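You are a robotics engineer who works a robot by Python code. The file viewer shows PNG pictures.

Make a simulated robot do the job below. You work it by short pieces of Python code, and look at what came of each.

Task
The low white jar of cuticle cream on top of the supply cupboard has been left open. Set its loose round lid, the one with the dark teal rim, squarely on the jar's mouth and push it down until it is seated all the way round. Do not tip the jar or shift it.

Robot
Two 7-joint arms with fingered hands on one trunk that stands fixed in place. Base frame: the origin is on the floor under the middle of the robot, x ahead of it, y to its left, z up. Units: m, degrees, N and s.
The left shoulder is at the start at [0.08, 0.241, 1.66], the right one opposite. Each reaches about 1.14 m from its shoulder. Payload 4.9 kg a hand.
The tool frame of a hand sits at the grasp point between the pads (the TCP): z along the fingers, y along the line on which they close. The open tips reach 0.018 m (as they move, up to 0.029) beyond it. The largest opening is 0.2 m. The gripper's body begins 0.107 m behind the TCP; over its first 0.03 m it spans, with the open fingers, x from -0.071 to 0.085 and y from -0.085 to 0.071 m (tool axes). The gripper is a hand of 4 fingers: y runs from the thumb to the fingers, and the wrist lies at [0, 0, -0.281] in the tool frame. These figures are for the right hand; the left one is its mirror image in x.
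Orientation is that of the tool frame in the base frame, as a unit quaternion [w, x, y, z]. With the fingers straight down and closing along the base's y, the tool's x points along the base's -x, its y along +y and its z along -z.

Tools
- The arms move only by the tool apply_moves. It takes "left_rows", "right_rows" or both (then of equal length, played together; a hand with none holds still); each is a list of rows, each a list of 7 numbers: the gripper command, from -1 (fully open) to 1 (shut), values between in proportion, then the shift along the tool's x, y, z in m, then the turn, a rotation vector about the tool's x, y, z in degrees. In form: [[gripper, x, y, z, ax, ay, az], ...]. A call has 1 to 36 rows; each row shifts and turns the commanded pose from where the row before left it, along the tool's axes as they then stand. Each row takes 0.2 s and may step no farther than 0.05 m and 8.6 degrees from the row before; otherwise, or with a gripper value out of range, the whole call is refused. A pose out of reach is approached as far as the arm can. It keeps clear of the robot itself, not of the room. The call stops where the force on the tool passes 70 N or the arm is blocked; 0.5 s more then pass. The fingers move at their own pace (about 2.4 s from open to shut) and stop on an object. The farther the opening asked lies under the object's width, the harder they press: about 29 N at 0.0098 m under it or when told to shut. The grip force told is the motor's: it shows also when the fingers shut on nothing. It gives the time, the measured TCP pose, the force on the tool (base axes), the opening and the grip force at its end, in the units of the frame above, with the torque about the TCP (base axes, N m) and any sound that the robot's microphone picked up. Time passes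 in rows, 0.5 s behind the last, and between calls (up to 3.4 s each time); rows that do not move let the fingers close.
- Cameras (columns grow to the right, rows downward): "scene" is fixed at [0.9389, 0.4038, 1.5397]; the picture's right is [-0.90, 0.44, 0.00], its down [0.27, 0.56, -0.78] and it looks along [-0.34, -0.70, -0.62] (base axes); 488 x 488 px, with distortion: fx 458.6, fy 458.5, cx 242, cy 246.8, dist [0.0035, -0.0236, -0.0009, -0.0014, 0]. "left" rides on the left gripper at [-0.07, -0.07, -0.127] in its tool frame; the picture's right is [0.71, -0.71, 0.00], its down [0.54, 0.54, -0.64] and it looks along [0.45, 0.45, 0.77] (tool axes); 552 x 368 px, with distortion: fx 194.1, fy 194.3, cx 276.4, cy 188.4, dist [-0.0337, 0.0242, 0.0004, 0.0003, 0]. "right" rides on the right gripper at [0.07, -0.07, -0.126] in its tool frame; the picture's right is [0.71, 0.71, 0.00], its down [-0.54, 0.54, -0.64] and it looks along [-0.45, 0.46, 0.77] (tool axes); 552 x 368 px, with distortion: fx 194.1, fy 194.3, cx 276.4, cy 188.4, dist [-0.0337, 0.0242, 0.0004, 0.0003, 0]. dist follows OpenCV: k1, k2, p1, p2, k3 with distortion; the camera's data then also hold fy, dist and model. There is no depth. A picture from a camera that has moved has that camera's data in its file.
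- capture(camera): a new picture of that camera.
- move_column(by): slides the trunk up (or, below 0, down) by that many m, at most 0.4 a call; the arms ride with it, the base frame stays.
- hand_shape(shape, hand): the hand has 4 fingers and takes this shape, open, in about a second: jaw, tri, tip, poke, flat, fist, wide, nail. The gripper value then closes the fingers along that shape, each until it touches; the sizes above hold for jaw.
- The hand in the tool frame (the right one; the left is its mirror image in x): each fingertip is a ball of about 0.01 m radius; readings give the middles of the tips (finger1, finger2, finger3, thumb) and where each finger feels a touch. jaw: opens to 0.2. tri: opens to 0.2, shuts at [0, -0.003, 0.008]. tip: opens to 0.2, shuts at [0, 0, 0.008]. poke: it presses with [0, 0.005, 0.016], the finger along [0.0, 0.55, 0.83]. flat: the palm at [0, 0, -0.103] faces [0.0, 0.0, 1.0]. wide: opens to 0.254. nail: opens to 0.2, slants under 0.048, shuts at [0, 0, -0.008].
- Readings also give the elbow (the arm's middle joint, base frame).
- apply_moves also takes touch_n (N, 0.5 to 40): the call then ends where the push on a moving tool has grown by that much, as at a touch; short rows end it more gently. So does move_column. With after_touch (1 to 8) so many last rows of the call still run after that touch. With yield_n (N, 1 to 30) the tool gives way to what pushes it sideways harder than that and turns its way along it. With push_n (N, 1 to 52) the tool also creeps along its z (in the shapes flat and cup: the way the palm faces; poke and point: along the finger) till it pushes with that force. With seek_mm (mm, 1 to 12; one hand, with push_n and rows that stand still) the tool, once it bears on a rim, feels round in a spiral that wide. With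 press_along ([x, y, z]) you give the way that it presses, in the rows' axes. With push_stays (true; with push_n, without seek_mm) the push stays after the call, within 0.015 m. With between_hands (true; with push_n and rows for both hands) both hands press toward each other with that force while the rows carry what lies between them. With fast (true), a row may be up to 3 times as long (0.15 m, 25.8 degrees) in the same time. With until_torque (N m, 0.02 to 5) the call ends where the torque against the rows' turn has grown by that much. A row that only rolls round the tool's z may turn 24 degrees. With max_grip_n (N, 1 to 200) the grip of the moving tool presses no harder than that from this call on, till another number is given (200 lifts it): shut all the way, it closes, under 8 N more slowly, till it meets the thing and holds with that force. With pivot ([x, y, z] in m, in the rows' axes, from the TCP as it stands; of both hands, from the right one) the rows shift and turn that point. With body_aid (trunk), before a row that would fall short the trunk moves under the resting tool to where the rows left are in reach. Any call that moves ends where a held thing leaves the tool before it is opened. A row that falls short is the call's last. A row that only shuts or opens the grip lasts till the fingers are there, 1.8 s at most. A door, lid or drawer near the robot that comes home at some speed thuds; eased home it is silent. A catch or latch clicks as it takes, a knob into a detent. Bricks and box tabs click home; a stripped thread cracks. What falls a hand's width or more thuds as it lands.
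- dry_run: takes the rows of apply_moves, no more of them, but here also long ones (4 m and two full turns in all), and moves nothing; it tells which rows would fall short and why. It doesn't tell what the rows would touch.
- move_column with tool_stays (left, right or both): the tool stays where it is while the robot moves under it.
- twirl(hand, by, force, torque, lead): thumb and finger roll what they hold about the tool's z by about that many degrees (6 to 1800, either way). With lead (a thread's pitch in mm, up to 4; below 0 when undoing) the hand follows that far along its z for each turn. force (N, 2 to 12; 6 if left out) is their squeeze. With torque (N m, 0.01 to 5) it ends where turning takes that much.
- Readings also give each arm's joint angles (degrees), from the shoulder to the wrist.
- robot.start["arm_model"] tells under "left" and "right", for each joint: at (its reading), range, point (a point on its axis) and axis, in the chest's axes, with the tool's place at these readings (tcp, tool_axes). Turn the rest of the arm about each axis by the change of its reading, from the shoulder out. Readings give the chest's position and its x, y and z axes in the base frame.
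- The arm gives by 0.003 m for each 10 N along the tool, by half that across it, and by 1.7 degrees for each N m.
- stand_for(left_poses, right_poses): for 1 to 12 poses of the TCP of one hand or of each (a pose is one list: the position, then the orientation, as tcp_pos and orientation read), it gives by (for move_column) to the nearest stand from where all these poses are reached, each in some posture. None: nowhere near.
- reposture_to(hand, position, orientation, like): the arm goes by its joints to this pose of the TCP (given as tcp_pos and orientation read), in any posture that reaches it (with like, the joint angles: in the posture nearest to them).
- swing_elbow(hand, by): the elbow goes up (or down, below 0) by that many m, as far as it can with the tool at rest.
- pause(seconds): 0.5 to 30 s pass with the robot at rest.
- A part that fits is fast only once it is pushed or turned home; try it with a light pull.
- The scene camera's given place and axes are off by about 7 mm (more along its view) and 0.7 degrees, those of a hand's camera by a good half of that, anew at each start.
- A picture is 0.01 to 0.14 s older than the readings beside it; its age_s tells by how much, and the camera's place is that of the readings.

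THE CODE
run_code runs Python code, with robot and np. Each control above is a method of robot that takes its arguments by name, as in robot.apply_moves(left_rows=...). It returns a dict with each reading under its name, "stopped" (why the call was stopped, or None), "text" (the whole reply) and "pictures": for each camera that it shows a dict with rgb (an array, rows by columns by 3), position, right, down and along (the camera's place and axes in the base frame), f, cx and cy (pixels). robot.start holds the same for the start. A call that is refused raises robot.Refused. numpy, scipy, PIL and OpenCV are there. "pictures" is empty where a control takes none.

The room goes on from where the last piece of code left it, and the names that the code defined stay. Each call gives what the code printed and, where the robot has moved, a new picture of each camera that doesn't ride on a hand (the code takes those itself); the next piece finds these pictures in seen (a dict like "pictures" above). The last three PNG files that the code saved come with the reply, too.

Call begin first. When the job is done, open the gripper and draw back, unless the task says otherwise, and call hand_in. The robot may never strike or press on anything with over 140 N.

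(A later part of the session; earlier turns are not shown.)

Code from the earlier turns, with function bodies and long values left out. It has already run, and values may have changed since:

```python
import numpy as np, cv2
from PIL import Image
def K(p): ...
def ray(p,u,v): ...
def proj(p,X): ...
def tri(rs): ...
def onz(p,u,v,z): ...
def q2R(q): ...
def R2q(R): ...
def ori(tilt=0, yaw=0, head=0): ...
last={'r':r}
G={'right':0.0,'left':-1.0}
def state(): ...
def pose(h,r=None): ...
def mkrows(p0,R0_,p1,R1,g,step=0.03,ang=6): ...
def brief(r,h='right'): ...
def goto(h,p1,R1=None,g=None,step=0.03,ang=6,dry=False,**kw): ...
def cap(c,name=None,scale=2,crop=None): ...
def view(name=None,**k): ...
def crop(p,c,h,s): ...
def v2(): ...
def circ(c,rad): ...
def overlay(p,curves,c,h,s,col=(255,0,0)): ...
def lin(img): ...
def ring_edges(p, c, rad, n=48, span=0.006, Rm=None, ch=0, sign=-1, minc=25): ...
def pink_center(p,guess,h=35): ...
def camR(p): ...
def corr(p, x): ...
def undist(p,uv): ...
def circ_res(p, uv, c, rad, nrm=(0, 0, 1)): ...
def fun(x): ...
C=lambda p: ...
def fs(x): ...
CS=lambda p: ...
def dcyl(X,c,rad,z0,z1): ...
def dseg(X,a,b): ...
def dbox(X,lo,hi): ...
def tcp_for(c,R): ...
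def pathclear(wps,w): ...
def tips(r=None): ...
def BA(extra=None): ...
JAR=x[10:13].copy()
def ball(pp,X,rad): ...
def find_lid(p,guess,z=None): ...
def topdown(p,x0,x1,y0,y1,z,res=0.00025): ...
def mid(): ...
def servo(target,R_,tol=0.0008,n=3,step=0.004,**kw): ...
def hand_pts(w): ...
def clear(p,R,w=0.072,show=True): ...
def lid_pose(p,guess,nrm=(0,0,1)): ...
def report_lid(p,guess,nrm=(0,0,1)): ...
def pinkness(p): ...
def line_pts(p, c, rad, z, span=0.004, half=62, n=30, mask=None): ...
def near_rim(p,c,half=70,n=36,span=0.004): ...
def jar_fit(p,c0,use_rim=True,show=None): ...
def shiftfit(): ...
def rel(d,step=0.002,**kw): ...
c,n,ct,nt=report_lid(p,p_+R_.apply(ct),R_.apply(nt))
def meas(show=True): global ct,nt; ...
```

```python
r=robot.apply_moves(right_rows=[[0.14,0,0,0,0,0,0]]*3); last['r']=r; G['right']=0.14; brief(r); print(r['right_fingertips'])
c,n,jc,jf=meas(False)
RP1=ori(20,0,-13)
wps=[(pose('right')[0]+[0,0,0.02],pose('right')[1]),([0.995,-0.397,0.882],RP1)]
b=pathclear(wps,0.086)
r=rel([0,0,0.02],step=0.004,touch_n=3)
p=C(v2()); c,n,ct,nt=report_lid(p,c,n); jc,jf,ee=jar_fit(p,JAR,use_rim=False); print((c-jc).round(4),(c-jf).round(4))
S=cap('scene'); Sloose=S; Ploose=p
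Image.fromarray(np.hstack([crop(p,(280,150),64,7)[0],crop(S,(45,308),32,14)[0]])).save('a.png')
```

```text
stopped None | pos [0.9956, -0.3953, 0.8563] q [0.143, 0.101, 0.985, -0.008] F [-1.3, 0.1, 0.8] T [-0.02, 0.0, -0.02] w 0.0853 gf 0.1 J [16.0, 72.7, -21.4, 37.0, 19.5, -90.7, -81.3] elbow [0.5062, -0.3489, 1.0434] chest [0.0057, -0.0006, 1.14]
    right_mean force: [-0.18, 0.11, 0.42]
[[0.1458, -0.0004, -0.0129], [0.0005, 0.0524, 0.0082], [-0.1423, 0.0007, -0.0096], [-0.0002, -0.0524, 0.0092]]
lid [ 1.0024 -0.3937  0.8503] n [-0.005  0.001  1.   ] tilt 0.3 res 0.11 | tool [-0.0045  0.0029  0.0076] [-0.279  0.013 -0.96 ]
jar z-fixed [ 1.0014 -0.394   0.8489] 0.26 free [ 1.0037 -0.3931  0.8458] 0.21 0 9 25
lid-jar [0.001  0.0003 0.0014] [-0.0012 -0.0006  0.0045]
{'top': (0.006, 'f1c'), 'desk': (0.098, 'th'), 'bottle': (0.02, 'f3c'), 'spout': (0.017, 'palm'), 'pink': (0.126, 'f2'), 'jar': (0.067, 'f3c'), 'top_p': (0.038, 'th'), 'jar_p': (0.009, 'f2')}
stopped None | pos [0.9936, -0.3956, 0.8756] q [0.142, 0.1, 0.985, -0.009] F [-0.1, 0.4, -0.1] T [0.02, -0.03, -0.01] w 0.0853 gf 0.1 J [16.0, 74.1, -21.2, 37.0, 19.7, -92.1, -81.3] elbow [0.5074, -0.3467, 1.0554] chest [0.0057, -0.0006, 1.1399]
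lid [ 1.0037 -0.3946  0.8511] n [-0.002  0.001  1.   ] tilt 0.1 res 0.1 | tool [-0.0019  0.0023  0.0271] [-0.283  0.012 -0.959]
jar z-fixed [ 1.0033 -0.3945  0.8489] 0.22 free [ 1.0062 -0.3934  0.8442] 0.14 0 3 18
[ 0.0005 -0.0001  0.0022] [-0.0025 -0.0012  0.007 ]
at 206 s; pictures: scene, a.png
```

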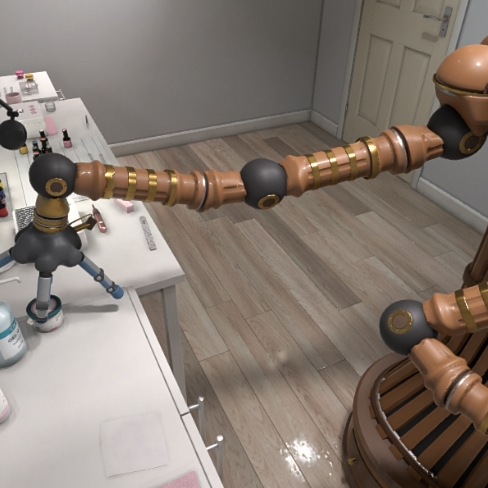

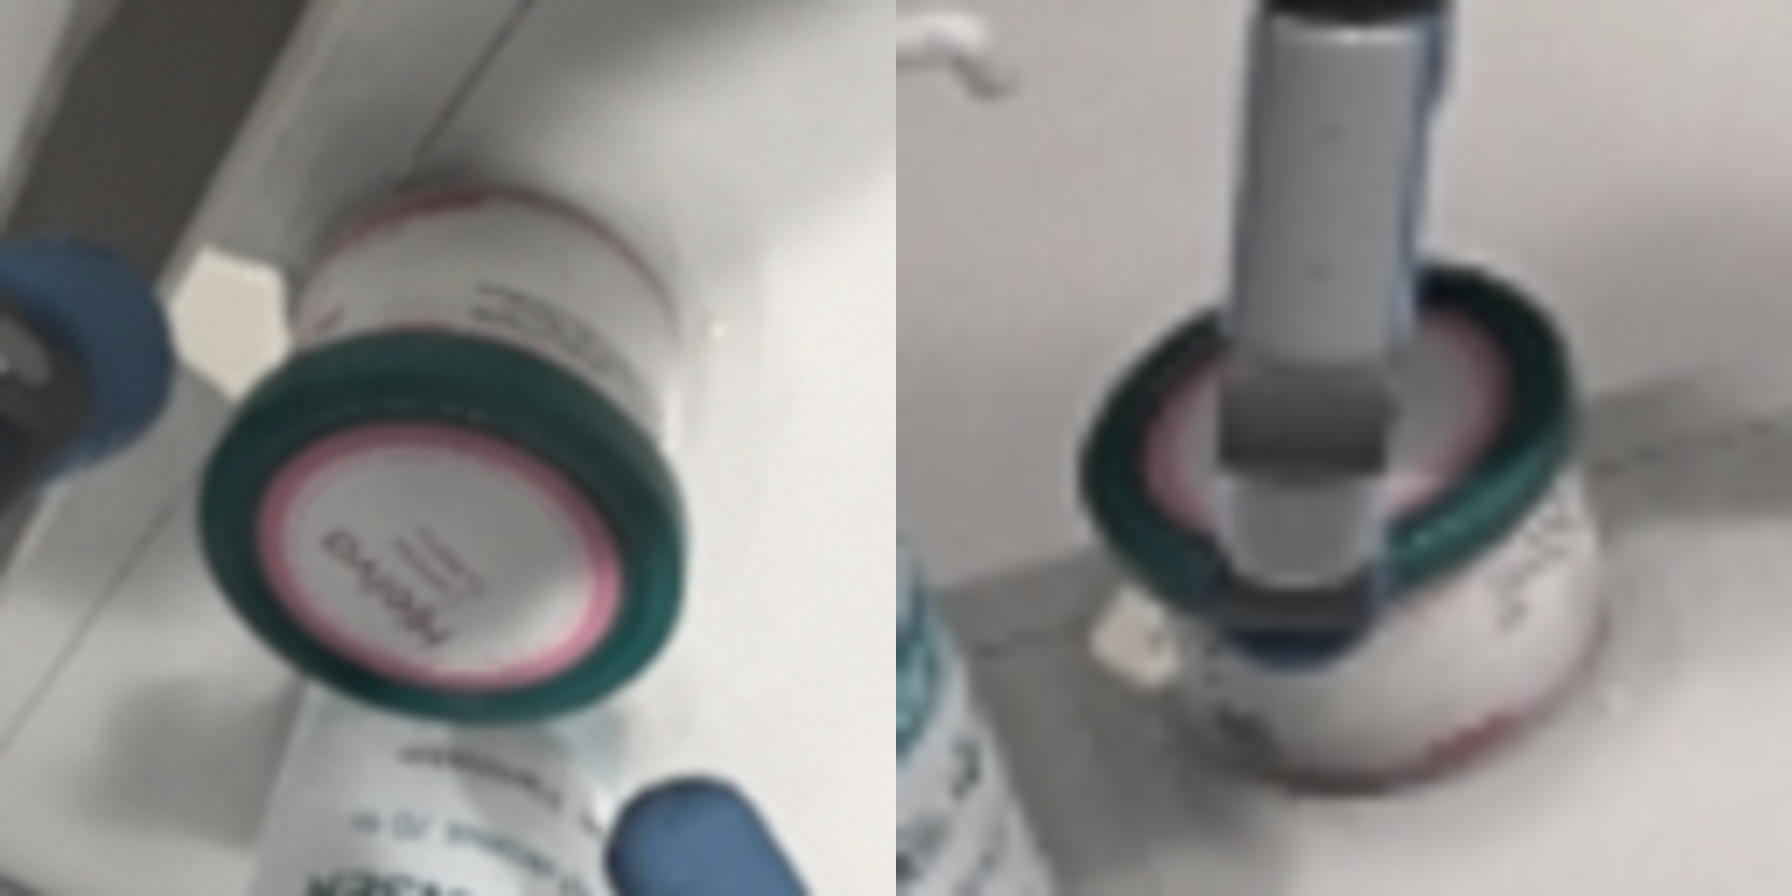

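```python
RPR=ori(18,0,-12)
LC=np.array([1.0027,-0.3941,0.851])
P=tcp_for(LC+[0.001,0,0.026],RPR)
b=pathclear([(P,RPR),(P-[0,0,0.025],RPR)],0.02)
r=goto('right',P,RPR,step=0.004,ang=1.5,touch_n=3)
r=robot.apply_moves(right_rows=[[1,0,0,0,0,0,0]]*3,max_grip_n=200); last['r']=r; G['right']=1.0; brief(r); print(r['right_fingertips'],tips())
p=C(v2()); 
Image.fromarray(crop(p,(280,160),70,7)[0]).save('b.png')
r=rel([0,0,-0.018],step=0.001,touch_n=3); print(r['right_fingertips'],tips())
p_,R_=pose('right')
for t in r.get('right_touch',[]):
    if t is not None: print((p_+R_.apply(t)).round(4))
p=C(view()); S=cap('scene')
Image.fromarray(np.hstack([crop(p,(280,160),64,7)[0],crop(S,(45,308),32,14)[0]])).save('a.png')
```

```text
{'top': (0.006, 'f1c'), 'desk': (0.116, 'th'), 'bottle': (0.017, 'f3c'), 'spout': (0.014, 'palm'), 'pink': (0.148, 'f2'), 'jar': (0.064, 'f1c'), 'top_p': (0.042, 'th'), 'jar_p': (-0.007, 'f2')}
stopped None | pos [1.0017, -0.3921, 0.8854] q [0.155, 0.103, 0.982, -0.012] F [0.8, 0.6, 0.8] T [-0.05, -0.02, 0.02] w 0.0853 gf 0.0 J [15.6, 74.6, -21.3, 37.0, 19.2, -91.2, -80.7] elbow [0.5079, -0.3451, 1.0571] chest [0.0057, -0.0004, 1.14]
stopped None | pos [1.0009, -0.394, 0.8864] q [0.154, 0.103, 0.983, -0.012] F [-0.3, -0.5, -0.6] T [0.02, -0.01, -0.02] w 0.0 gf 29.2 J [15.7, 74.5, -21.3, 37.1, 19.2, -91.3, -80.7] elbow [0.5076, -0.3475, 1.0579] chest [0.0057, -0.0005, 1.14]
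    right_mean force: [-0.04, -0.07, -0.09]
[[0.1355, -0.0003, -0.0052], [0.0, 0.008, 0.0074], [-0.1348, 0.0001, -0.0045], [0.0002, -0.0045, 0.0065]] [[ 0.8731 -0.3671  0.85  ]
 [ 1.0048 -0.3866  0.8794]
 [ 1.1251 -0.4204  0.9318]
 [ 1.0017 -0.3987  0.8801]]
stopped stopped in row 16 (right hand): the force on the tool changed by as much as was asked; the commanded pose now lies on the row's line, as far along as the tool got | pos [1.0003, -0.3938, 0.8724] q [0.154, 0.103, 0.983, -0.012] F [0.5, 0.7, 1.3] T [0.02, -0.03, 0.01] w 0.0 gf 28.6 J [15.6, 73.8, -21.4, 36.9, 19.1, -90.3, -80.8] elbow [0.5065, -0.3466, 1.0502] chest [0.0055, -0.0005, 1.1399]
[[0.1152, -0.0004, 0.0063], [0.0, 0.008, 0.0074], [-0.1243, 0.0008, 0.0042], [0.0002, -0.0045, 0.0065]] [[ 0.8948 -0.3717  0.8313]
 [ 1.0042 -0.3864  0.8654]
 [ 1.1175 -0.4179  0.9063]
 [ 1.0011 -0.3985  0.8661]]
at 216 s; pictures: scene, b.png, a.png
```

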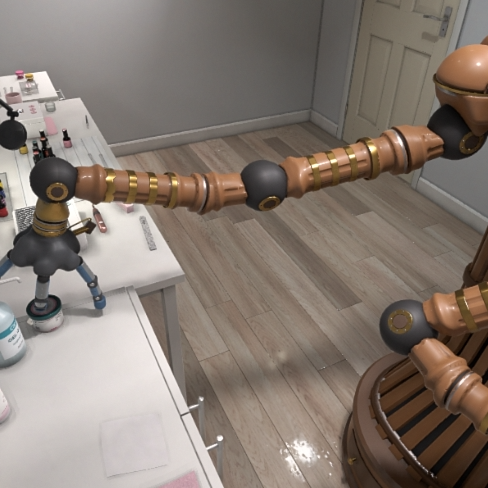

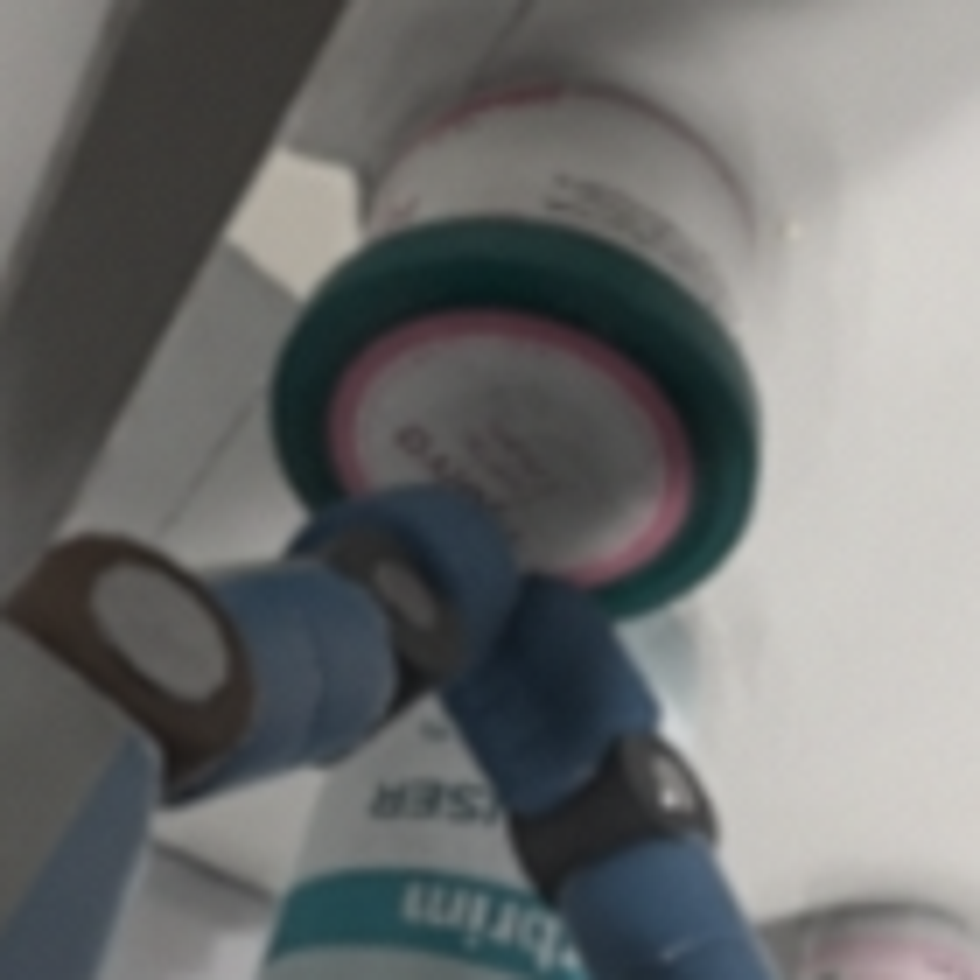

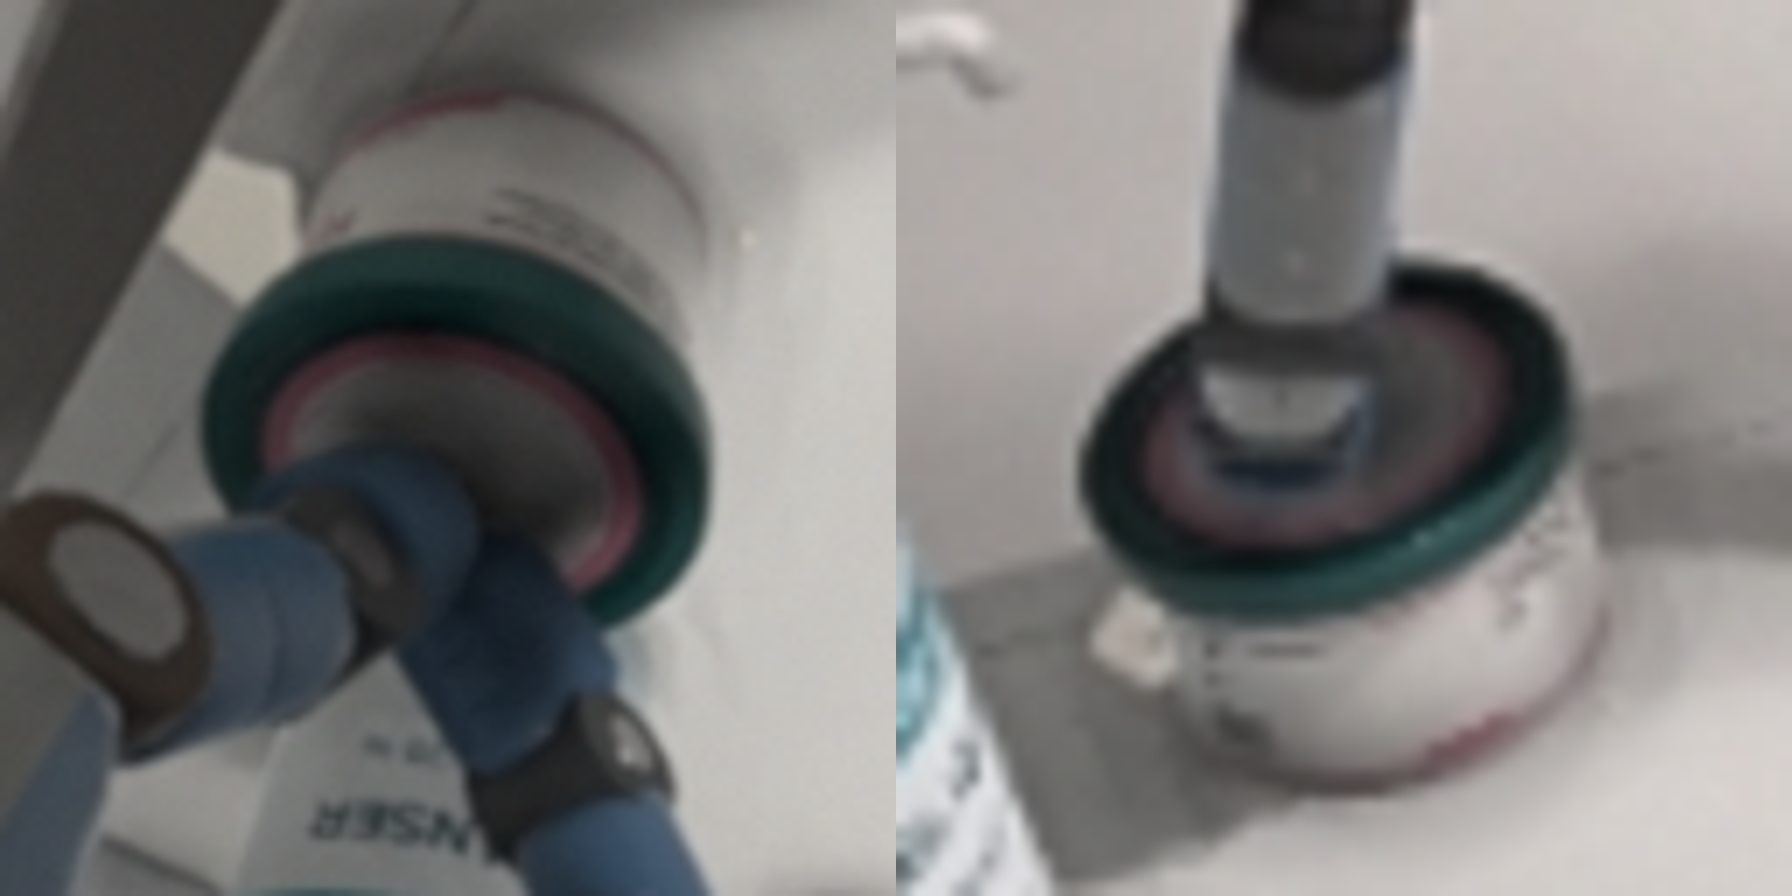

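```python
def press(F,nrows=8,g=1.0):
    p_,R_=pose('right'); dn=[float(a) for a in R_.inv().apply([0,0,-1])]
    r=robot.apply_moves(right_rows=[[g,0,0,0,0,0,0]]*nrows,push_n=F,press_along=dn); last['r']=r; brief(r)
    p_,R_=pose('right'); print('   tips',r['right_fingertips'],[None if t is None else (p_+R_.apply(t)).round(4).tolist() for t in r.get('right_touch',[])])
    known=('left_','right_','time_s','trunk','chest','right joints','left joints')
    for l in r['text'].split('\n'):
        if not l.startswith(known): print('   >>',l)
    return r
shots=[]
for F in (12,22):
    r=press(F)
    S=cap('scene'); shots.append(crop(S,(45,308),32,10)[0])
    if r['stopped']: break
shots.append(crop(cap('right'),(280,160),64,5)[0])
Image.fromarray(np.hstack(shots)).save('a.png')
```

```text
stopped None | pos [1.0003, -0.3933, 0.8721] q [0.158, 0.103, 0.982, -0.013] F [-0.9, -0.5, 12.2] T [0.0, -0.02, -0.03] w 0.0 gf 29.1 J [15.6, 73.6, -21.4, 36.9, 19.0, -89.9, -80.8] elbow [0.5069, -0.3448, 1.0507] chest [0.0035, -0.0002, 1.1396]
    right_mean force: [-0.56, -0.64, 10.54]
   tips [[0.1152, -0.0004, 0.0063], [0.0, 0.008, 0.0074], [-0.1243, 0.0008, 0.0042], [0.0002, -0.0048, 0.007]] []
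   >> heard: snap
stopped None | pos [1.0018, -0.3929, 0.8718] q [0.159, 0.103, 0.982, -0.013] F [-0.9, -1.4, 21.5] T [-0.01, 0.04, 0.0] w 0.0 gf 28.8 J [15.6, 73.5, -21.4, 36.9, 18.9, -89.6, -80.8] elbow [0.5069, -0.3448, 1.0507] chest [0.0028, 0.0001, 1.1389]
    right_mean force: [-1.91, -1.66, 20.69]
   tips [[0.1152, -0.0004, 0.0063], [-0.0017, 0.0086, 0.0077], [-0.1243, 0.0008, 0.0042], [-0.0005, -0.0038, 0.0062]] []
at 219 s; pictures: scene, a.png
```

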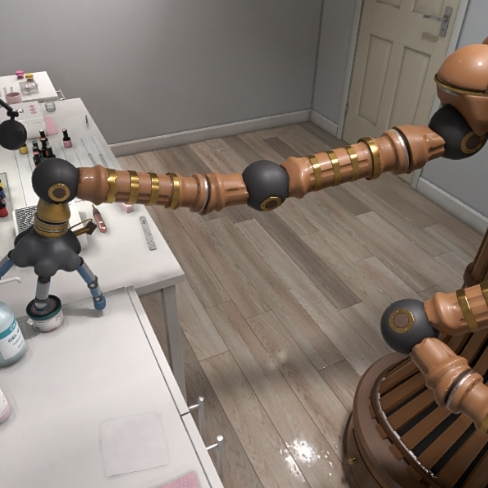

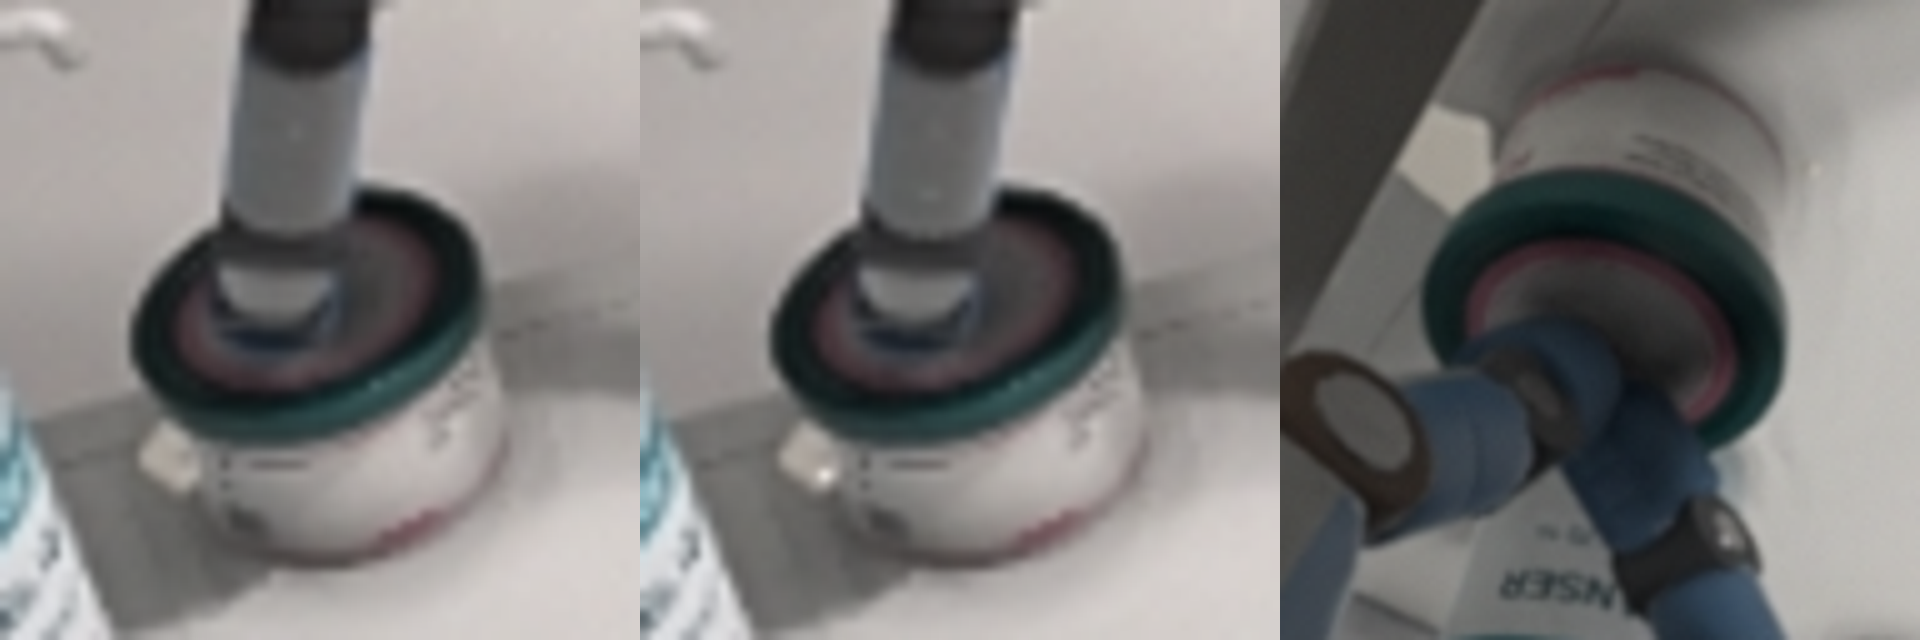

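```python
r=rel([0,0,0.018],step=0.003)
r=robot.apply_moves(right_rows=[[0.14,0,0,0,0,0,0]]*2); last['r']=r; G['right']=0.14; brief(r)
p=C(v2()); c,n,ct,nt=report_lid(p,LC); jc,jf,ee=jar_fit(p,JAR,use_rim=False); print((c-jc).round(4),(c-jf).round(4))
S=cap('scene')
Image.fromarray(np.hstack([crop(Ploose,(280,150),64,7)[0],crop(p,(280,150),64,7)[0]])).save('a.png')
Image.fromarray(np.hstack([crop(Sloose,(45,308),32,14)[0],crop(S,(45,308),32,14)[0]])).save('b.png')
```

```text
stopped None | pos [1.002, -0.3944, 0.8765] q [0.154, 0.102, 0.983, -0.012] F [0.0, -0.4, 0.4] T [0.01, 0.01, 0.0] w 0.0 gf 28.8 J [15.6, 74.2, -21.2, 36.6, 19.0, -90.5, -80.9] elbow [0.5094, -0.3457, 1.0536] chest [0.0063, -0.0011, 1.1393]
stopped None | pos [1.0022, -0.3942, 0.8765] q [0.154, 0.102, 0.983, -0.012] F [0.0, -0.5, -0.2] T [0.02, -0.03, 0.02] w 0.0859 gf 0.0 J [15.6, 74.2, -21.2, 36.6, 19.0, -90.4, -80.9] elbow [0.5094, -0.3457, 1.0536] chest [0.0064, -0.0011, 1.1394]
    right_mean force: [-0.07, -0.03, -0.04]
lid [ 1.0034 -0.3945  0.851 ] n [-0.002  0.002  1.   ] tilt 0.2 res 0.09 | tool [ 0.0066 -0.0003  0.0247] [-0.302  0.009 -0.953]
jar z-fixed [ 1.0024 -0.3945  0.8489] 0.2 free [ 1.0042 -0.3938  0.8459] 0.16 0 6 20
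[ 0.001  -0.      0.0021] [-0.0008 -0.0007  0.005 ]
at 224 s; pictures: scene, a.png, b.png
```

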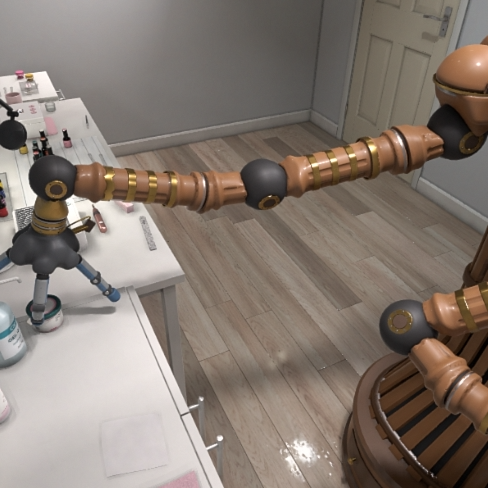

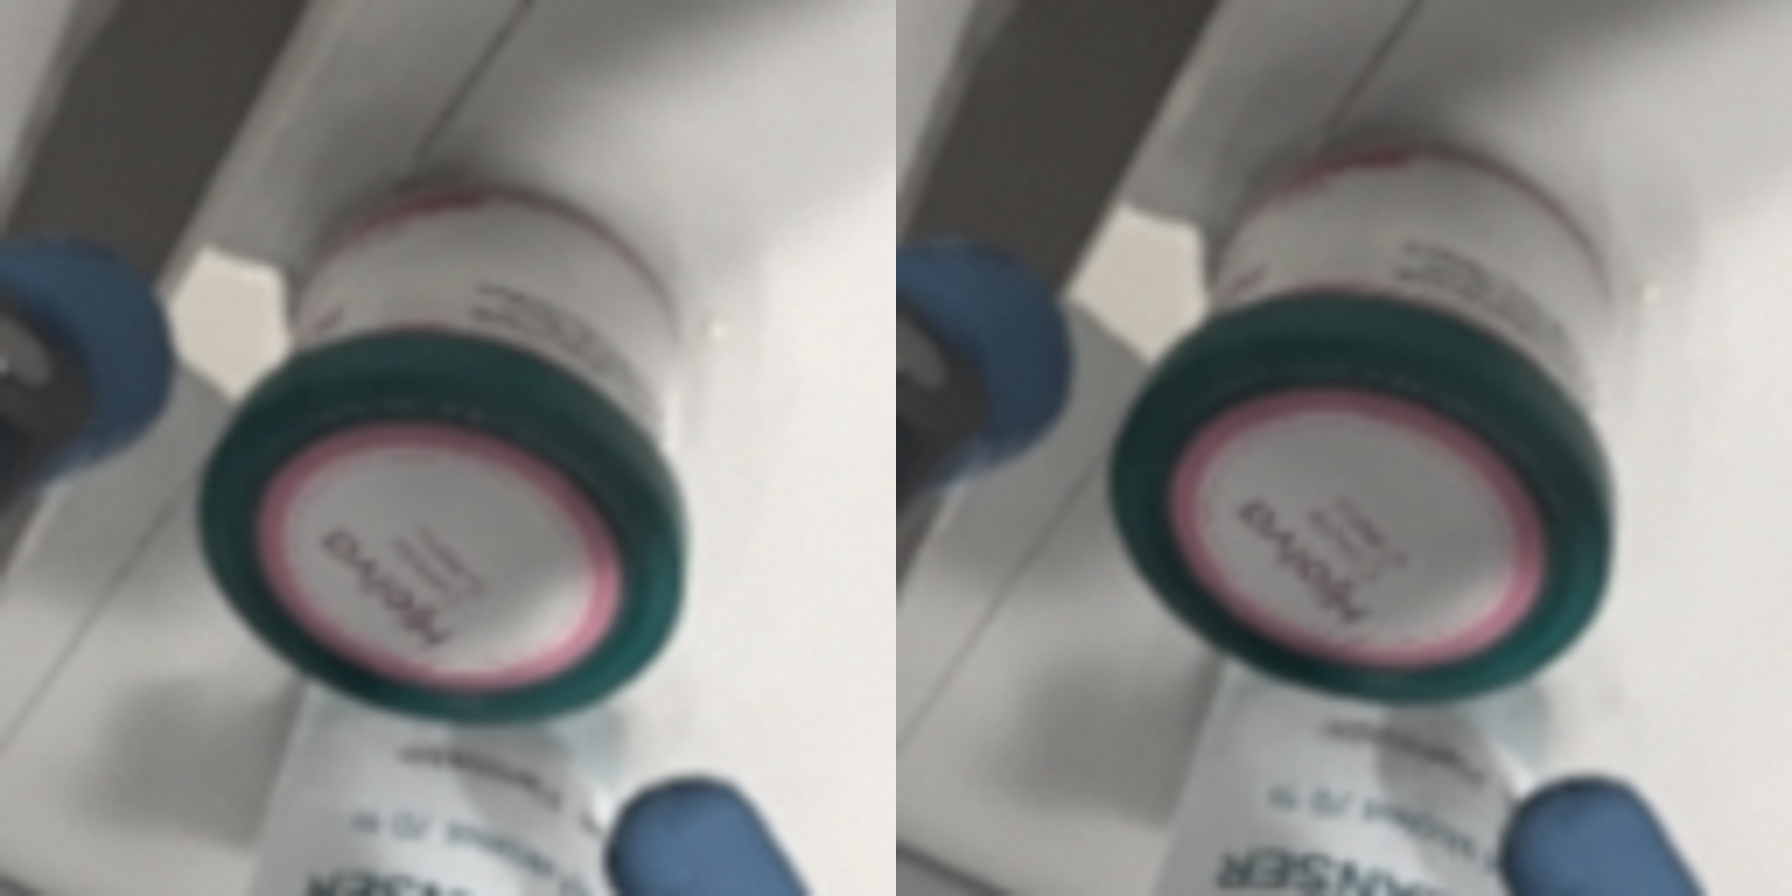

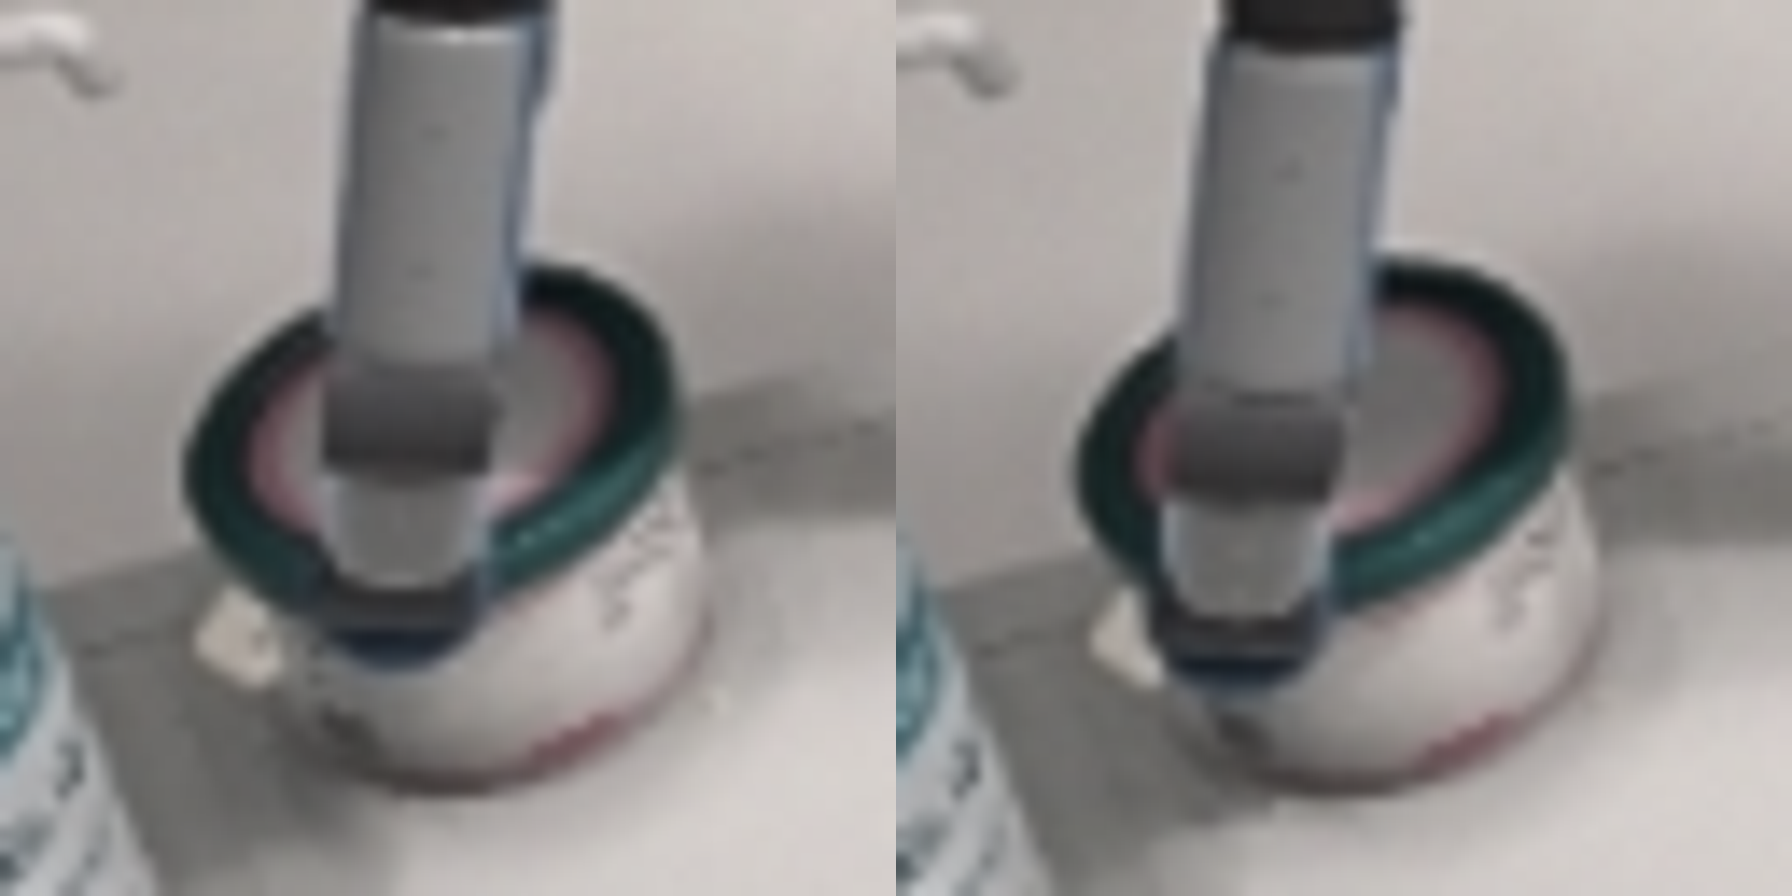

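```python
LC=np.array([1.0030,-0.3943,0.8525])
r=rel([0,0,0.008],step=0.003)
hd=np.array([np.cos(np.radians(-10)),np.sin(np.radians(-10)),0])
plan=[('sides',0.0,0.68,ori(20,0,-10),22),('near',-0.018,1.0,ori(20,0,-10),13),('far',0.018,1.0,ori(23,0,-10),13)]
for nm,off,g,R_,F in plan:
    P=tcp_for(LC+hd*(off+0.001)+[0,0,0.013],R_); print(nm,end=' '); clear(P,R_,max(0.0,0.1*(1-g))); clear(P+[0,0,0.01],R_,max(0.0,0.1*(1-g)))
    goto('right',P,R_,dry=True)
```

```text
stopped None | pos [1.0028, -0.3934, 0.8853] q [0.154, 0.102, 0.983, -0.012] F [-0.2, -0.6, 0.2] T [0.0, -0.01, 0.02] w 0.0859 gf 0.0 J [15.5, 74.9, -21.1, 36.4, 19.0, -90.9, -80.9] elbow [0.5096, -0.3448, 1.0583] chest [0.0064, -0.0011, 1.1394]
sides {'top': (0.016, 'f1c'), 'desk': (0.121, 'f1c'), 'bottle': (0.015, 'f3c'), 'spout': (0.023, 'palm'), 'pink': (0.146, 'f2'), 'jar': (0.062, 'f1c'), 'top_p': (0.056, 'th'), 'jar_p': (0.007, 'th')}
{'top': (0.026, 'f1c'), 'desk': (0.128, 'f1c'), 'bottle': (0.016, 'f3c'), 'spout': (0.021, 'f2'), 'pink': (0.146, 'f2'), 'jar': (0.062, 'f1c'), 'top_p': (0.066, 'th'), 'jar_p': (0.017, 'th')}
every row is in reach
right fingertips at the last pose, as now bent (base frame): [[0.86, -0.37, 0.834], [1.012, -0.343, 0.864], [1.127, -0.417, 0.927], [0.993, -0.447, 0.865]]
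near {'top': (0.016, 'f1c'), 'desk': (0.124, 'f1c'), 'bottle': (0.014, 'f3c'), 'spout': (0.035, 'palm'), 'pink': (0.165, 'f3c'), 'jar': (0.07, 'f3c'), 'top_p': (0.056, 'th'), 'jar_p': (0.007, 'th')}
{'top': (0.026, 'f1c'), 'desk': (0.13, 'f1c'), 'bottle': (0.014, 'f3c'), 'spout': (0.039, 'palm'), 'pink': (0.165, 'f3c'), 'jar': (0.077, 'f3c'), 'top_p': (0.066, 'th'), 'jar_p': (0.017, 'th')}
every row is in reach
right fingertips at the last pose, as now bent (base frame): [[0.843, -0.367, 0.834], [0.994, -0.339, 0.864], [1.109, -0.414, 0.927], [0.976, -0.444, 0.865]]
far {'top': (0.01, 'f1c'), 'desk': (0.115, 'f1c'), 'bottle': (0.018, 'f3c'), 'spout': (0.012, 'palm'), 'pink': (0.151, 'f2'), 'jar': (0.042, 'f1c'), 'top_p': (0.056, 'th'), 'jar_p': (0.007, 'th')}
{'top': (0.02, 'f1c'), 'desk': (0.122, 'f1c'), 'bottle': (0.02, 'f3c'), 'spout': (0.011, 'f2'), 'pink': (0.151, 'f2'), 'jar': (0.042, 'f1c'), 'top_p': (0.066, 'th'), 'jar_p': (0.017, 'th')}
every row is in reach
right fingertips at the last pose, as now bent (base frame): [[0.88, -0.373, 0.827], [1.03, -0.346, 0.864], [1.141, -0.419, 0.933], [1.011, -0.45, 0.865]]
at 225 s; pictures: scene
```

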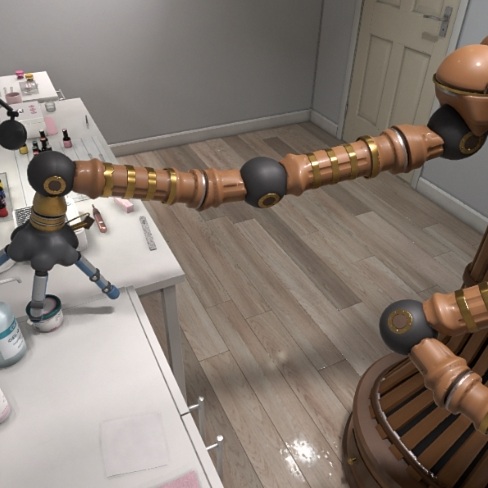

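```python
def rim_press(nm,off,g,R_,F):
    print('==',nm)
    P=tcp_for(LC+hd*(off+0.001)+[0,0,0.023],R_)
    r=goto('right',P,R_,step=0.004,ang=1.5,touch_n=3)
    if r['stopped']: return False
    r=robot.apply_moves(right_rows=[[g,0,0,0,0,0,0]]*2); last['r']=r; G['right']=g
    r=rel([0,0,-0.014],step=0.001,touch_n=2.5); print(tips())
    if not r['stopped']: print('no touch'); return False
    r=press(F,8,g)
    S=cap('scene'); shots.append(crop(S,(45,305),40,8)[0])
    r=rel([0,0,0.011+F*0.0006],step=0.003)
    return True
shots=[]
ok=rim_press('sides',0.0,0.70,ori(20,0,-11),22)
if ok: ok=rim_press('near',-0.018,1.0,ori(20,0,-11),13)
Image.fromarray(np.hstack(shots)).save('a.png')
```

```text
== sides
stopped None | pos [0.9989, -0.3947, 0.8824] q [0.172, 0.094, 0.98, -0.017] F [0.4, 0.3, 0.3] T [0.04, 0.01, -0.03] w 0.0859 gf 0.1 J [16.7, 71.6, -21.6, 42.9, 18.6, -91.7, -80.9] elbow [0.503, -0.3522, 1.0342] chest [0.0064, -0.0011, 1.1394]
stopped stopped in row 12 (right hand): the force on the tool changed by as much as was asked; the commanded pose now lies on the row's line, as far along as the tool got | pos [1.0004, -0.3942, 0.8718] q [0.172, 0.094, 0.98, -0.017] F [0.2, 0.2, 2.6] T [-0.01, -0.02, 0.01] w 0.031 gf 0.2 J [16.7, 71.0, -21.6, 42.6, 18.5, -90.9, -81.0] elbow [0.5018, -0.3495, 1.0316] chest [0.0062, -0.001, 1.1393]
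    right_touch: [-, [0.0054, 0.0222, 0.0188], -, [0.0064, -0.0258, 0.02]]
[[ 0.8618 -0.3674  0.8338]
 [ 1.008  -0.3712  0.8634]
 [ 1.1307 -0.4193  0.934 ]
 [ 0.998  -0.4181  0.864 ]]
stopped None | pos [0.9993, -0.3936, 0.8727] q [0.177, 0.092, 0.98, -0.019] F [0.2, -1.0, 21.4] T [-0.14, 0.0, 0.07] w 0.0303 gf 0.1 J [16.6, 70.7, -21.8, 42.8, 18.2, -90.3, -81.0] elbow [0.5017, -0.3528, 1.0302] chest [0.0024, -0.0002, 1.1403]
    right_mean force: [-0.34, -0.38, 18.08]
    right_touch: [-, [0.005, 0.0228, 0.0188], -, [0.0066, -0.0255, 0.0188]]
   tips [[0.1457, 0.0, -0.0124], [-0.0009, 0.0248, 0.0077], [-0.146, 0.0001, -0.0133], [0.0002, -0.0253, 0.0086]] [None, [1.0054, -0.3716, 0.8532], None, [0.9949, -0.4188, 0.8529]]
stopped None | pos [1.0002, -0.394, 0.8832] q [0.172, 0.094, 0.981, -0.018] F [-0.2, 0.2, 0.5] T [0.0, -0.04, 0.01] w 0.0307 gf 0.1 J [16.6, 71.7, -21.4, 42.6, 18.5, -91.7, -81.0] elbow [0.5005, -0.3539, 1.0347] chest [0.0054, -0.0004, 1.1391]
== near
stopped None | pos [0.9837, -0.3908, 0.8832] q [0.172, 0.094, 0.981, -0.018] F [0.0, 0.5, 1.3] T [0.01, -0.01, -0.01] w 0.0304 gf 0.1 J [17.9, 68.3, -21.6, 50.1, 18.3, -95.4, -79.8] elbow [0.4959, -0.3583, 1.0106] chest [0.0054, -0.0003, 1.1391]
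stopped stopped in row 13 (right hand): the force on the tool changed by as much as was asked; the commanded pose now lies on the row's line, as far along as the tool got | pos [0.9827, -0.3899, 0.8715] q [0.172, 0.094, 0.981, -0.018] F [1.1, -0.1, 1.7] T [0.03, -0.02, 0.0] w 0.0 gf 28.9 J [17.9, 67.6, -21.7, 50.1, 18.1, -94.6, -79.8] elbow [0.4936, -0.3608, 1.0047] chest [0.0053, -0.0002, 1.1391]
[[ 0.879  -0.3701  0.8265]
 [ 0.9855 -0.3847  0.865 ]
 [ 1.0915 -0.4108  0.9058]
 [ 0.9836 -0.3952  0.8648]]
stopped None | pos [0.9828, -0.3898, 0.8711] q [0.174, 0.092, 0.98, -0.017] F [-1.5, -0.1, 13.3] T [0.02, 0.01, 0.01] w 0.0 gf 29.2 J [17.9, 67.5, -21.7, 49.9, 18.1, -94.2, -79.9] elbow [0.4913, -0.3566, 1.0043] chest [0.0041, 0.0004, 1.1396]
    right_mean force: [-0.79, 0.3, 10.95]
   tips [[0.1146, -0.0002, 0.0064], [0.0006, 0.0057, 0.0067], [-0.1158, 0.0001, 0.0055], [0.0005, -0.005, 0.007]] []
stopped None | pos [0.983, -0.3921, 0.8829] q [0.174, 0.092, 0.98, -0.017] F [0.7, 0.5, -0.2] T [-0.02, 0.0, 0.0] w 0.0 gf 28.9 J [17.9, 68.2, -21.5, 50.4, 18.2, -95.3, -79.9] elbow [0.4933, -0.3585, 1.0089] chest [0.0047, -0.0008, 1.1388]
at 245 s; pictures: scene, a.png
```

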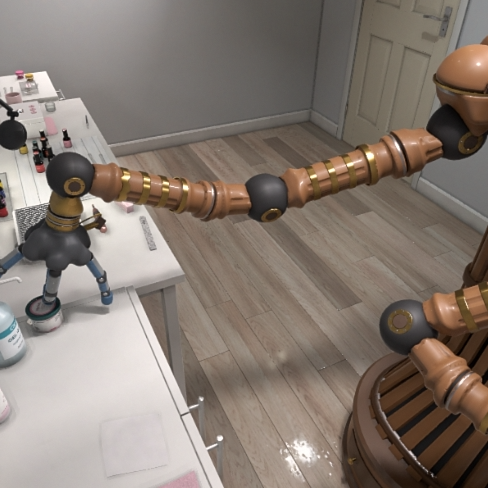

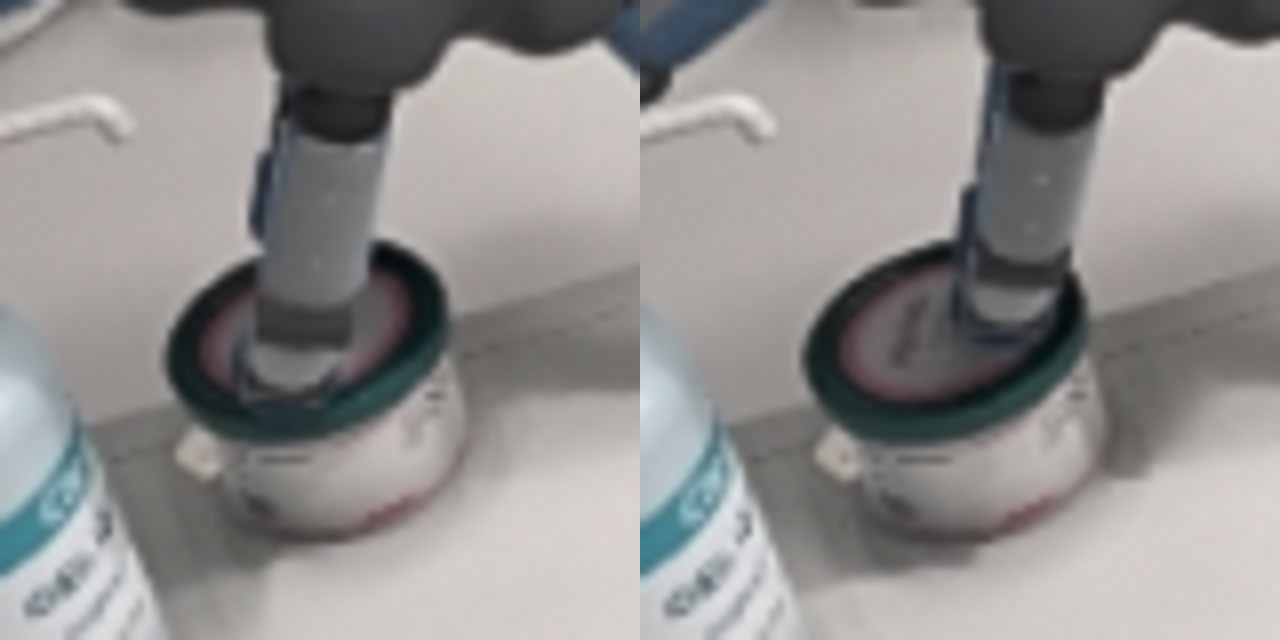

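```python
shots=[]
ok=rim_press('far',0.015,1.0,ori(23,0,-11),13)
wps=[([0.975,-0.395,0.892],ori(22,0,-12)),([0.93,-0.39,0.892],ori(22,0,-12))]
b=pathclear(wps,0.02)
if ok and min(v[0] for v in b.values())>0.008:
    for p_,R_ in wps:
        r=goto('right',p_,R_,step=0.01,touch_n=4)
        if r['stopped']: break
    r=robot.apply_moves(right_rows=[[-0.1,0,0,0,0,0,0]]*2); last['r']=r; G['right']=-0.1
    p=C(v2()); c,n,ct,nt=report_lid(p,LC); jc,jf,ee=jar_fit(p,JAR,use_rim=False); print((c-jc).round(4),(c-jf).round(4))
    S=cap('scene')
    Image.fromarray(np.hstack([crop(p,proj(p,JAR-[0,0,0.02])[0],56,8)[0],crop(S,(45,308),32,14)[0]])).save('b.png')
Image.fromarray(np.hstack(shots)).save('a.png')
```

```text
== far
stopped None | pos [1.0165, -0.3963, 0.8838] q [0.196, 0.096, 0.976, -0.019] F [-0.4, -0.2, 0.4] T [-0.03, 0.0, 0.03] w 0.0 gf 28.8 J [16.2, 72.2, -21.2, 40.8, 17.9, -87.6, -80.9] elbow [0.5056, -0.3483, 1.0408] chest [0.0048, -0.0007, 1.1388]
stopped stopped in row 14 (right hand): the force on the tool changed by as much as was asked; the commanded pose now lies on the row's line, as far along as the tool got | pos [1.0157, -0.3961, 0.8711] q [0.196, 0.096, 0.976, -0.019] F [0.8, 0.3, 2.3] T [0.01, 0.0, -0.02] w 0.0 gf 29.3 J [16.2, 71.2, -21.3, 41.2, 17.8, -87.1, -80.8] elbow [0.5049, -0.3458, 1.0339] chest [0.0046, -0.0006, 1.1388]
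[[ 0.9144 -0.3762  0.821 ]
 [ 1.0188 -0.3909  0.8647]
 [ 1.1226 -0.4172  0.9107]
 [ 1.0169 -0.4014  0.8644]]
stopped None | pos [1.016, -0.3963, 0.8708] q [0.201, 0.095, 0.975, -0.019] F [0.1, -1.2, 13.8] T [-0.01, -0.02, 0.04] w 0.0 gf 28.9 J [16.3, 70.9, -21.3, 41.5, 17.6, -86.6, -80.8] elbow [0.5002, -0.3485, 1.0301] chest [0.0047, 0.0006, 1.1408]
    right_mean force: [0.46, -0.98, 10.93]
   tips [[0.1146, -0.0002, 0.0064], [0.0006, 0.0057, 0.0067], [-0.1158, 0.0001, 0.0055], [0.0005, -0.005, 0.007]] []
stopped None | pos [1.0168, -0.3956, 0.8846] q [0.197, 0.096, 0.975, -0.018] F [0.0, 1.0, 0.6] T [0.01, 0.0, -0.01] w 0.0 gf 29.2 J [16.2, 71.9, -21.1, 41.2, 17.8, -87.6, -80.8] elbow [0.5034, -0.3473, 1.0378] chest [0.0054, -0.0009, 1.1383]
{'top': (0.022, 'f1c'), 'desk': (0.126, 'f1c'), 'bottle': (0.02, 'f3c'), 'spout': (0.01, 'f2'), 'pink': (0.142, 'f2'), 'jar': (0.044, 'f1c'), 'top_p': (0.067, 'f2'), 'jar_p': (0.018, 'f2')}
stopped None | pos [0.9745, -0.3945, 0.8889] q [0.19, 0.104, 0.976, -0.021] F [-0.5, -0.2, -1.0] T [0.0, 0.01, 0.02] w 0.0 gf 28.9 J [19.0, 65.6, -21.4, 56.5, 17.2, -96.8, -78.2] elbow [0.4821, -0.3656, 0.9896] chest [0.0054, -0.001, 1.1383]
stopped None | pos [0.9308, -0.3917, 0.8927] q [0.192, 0.103, 0.976, -0.021] F [0.2, -1.2, -0.2] T [0.04, 0.03, 0.01] w 0.0 gf 28.5 J [21.5, 59.7, -21.7, 70.1, 16.9, -103.8, -76.7] elbow [0.463, -0.3756, 0.9479] chest [0.0051, -0.001, 1.1383]
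lid [ 1.0048 -0.3953  0.8501] n [0.015 0.011 1.   ] tilt 1.1 res 0.21 | tool [-0.0515  0.0114  0.0668] [-0.388  0.013 -0.921]
jar z-fixed [ 1.0025 -0.3957  0.8489] 0.33 free [ 1.0115 -0.3938  0.8405] 0.15 0 11 23
[0.0023 0.0004 0.0012] [-0.0067 -0.0015  0.0096]
at 262 s; pictures: scene, b.png, a.png
```

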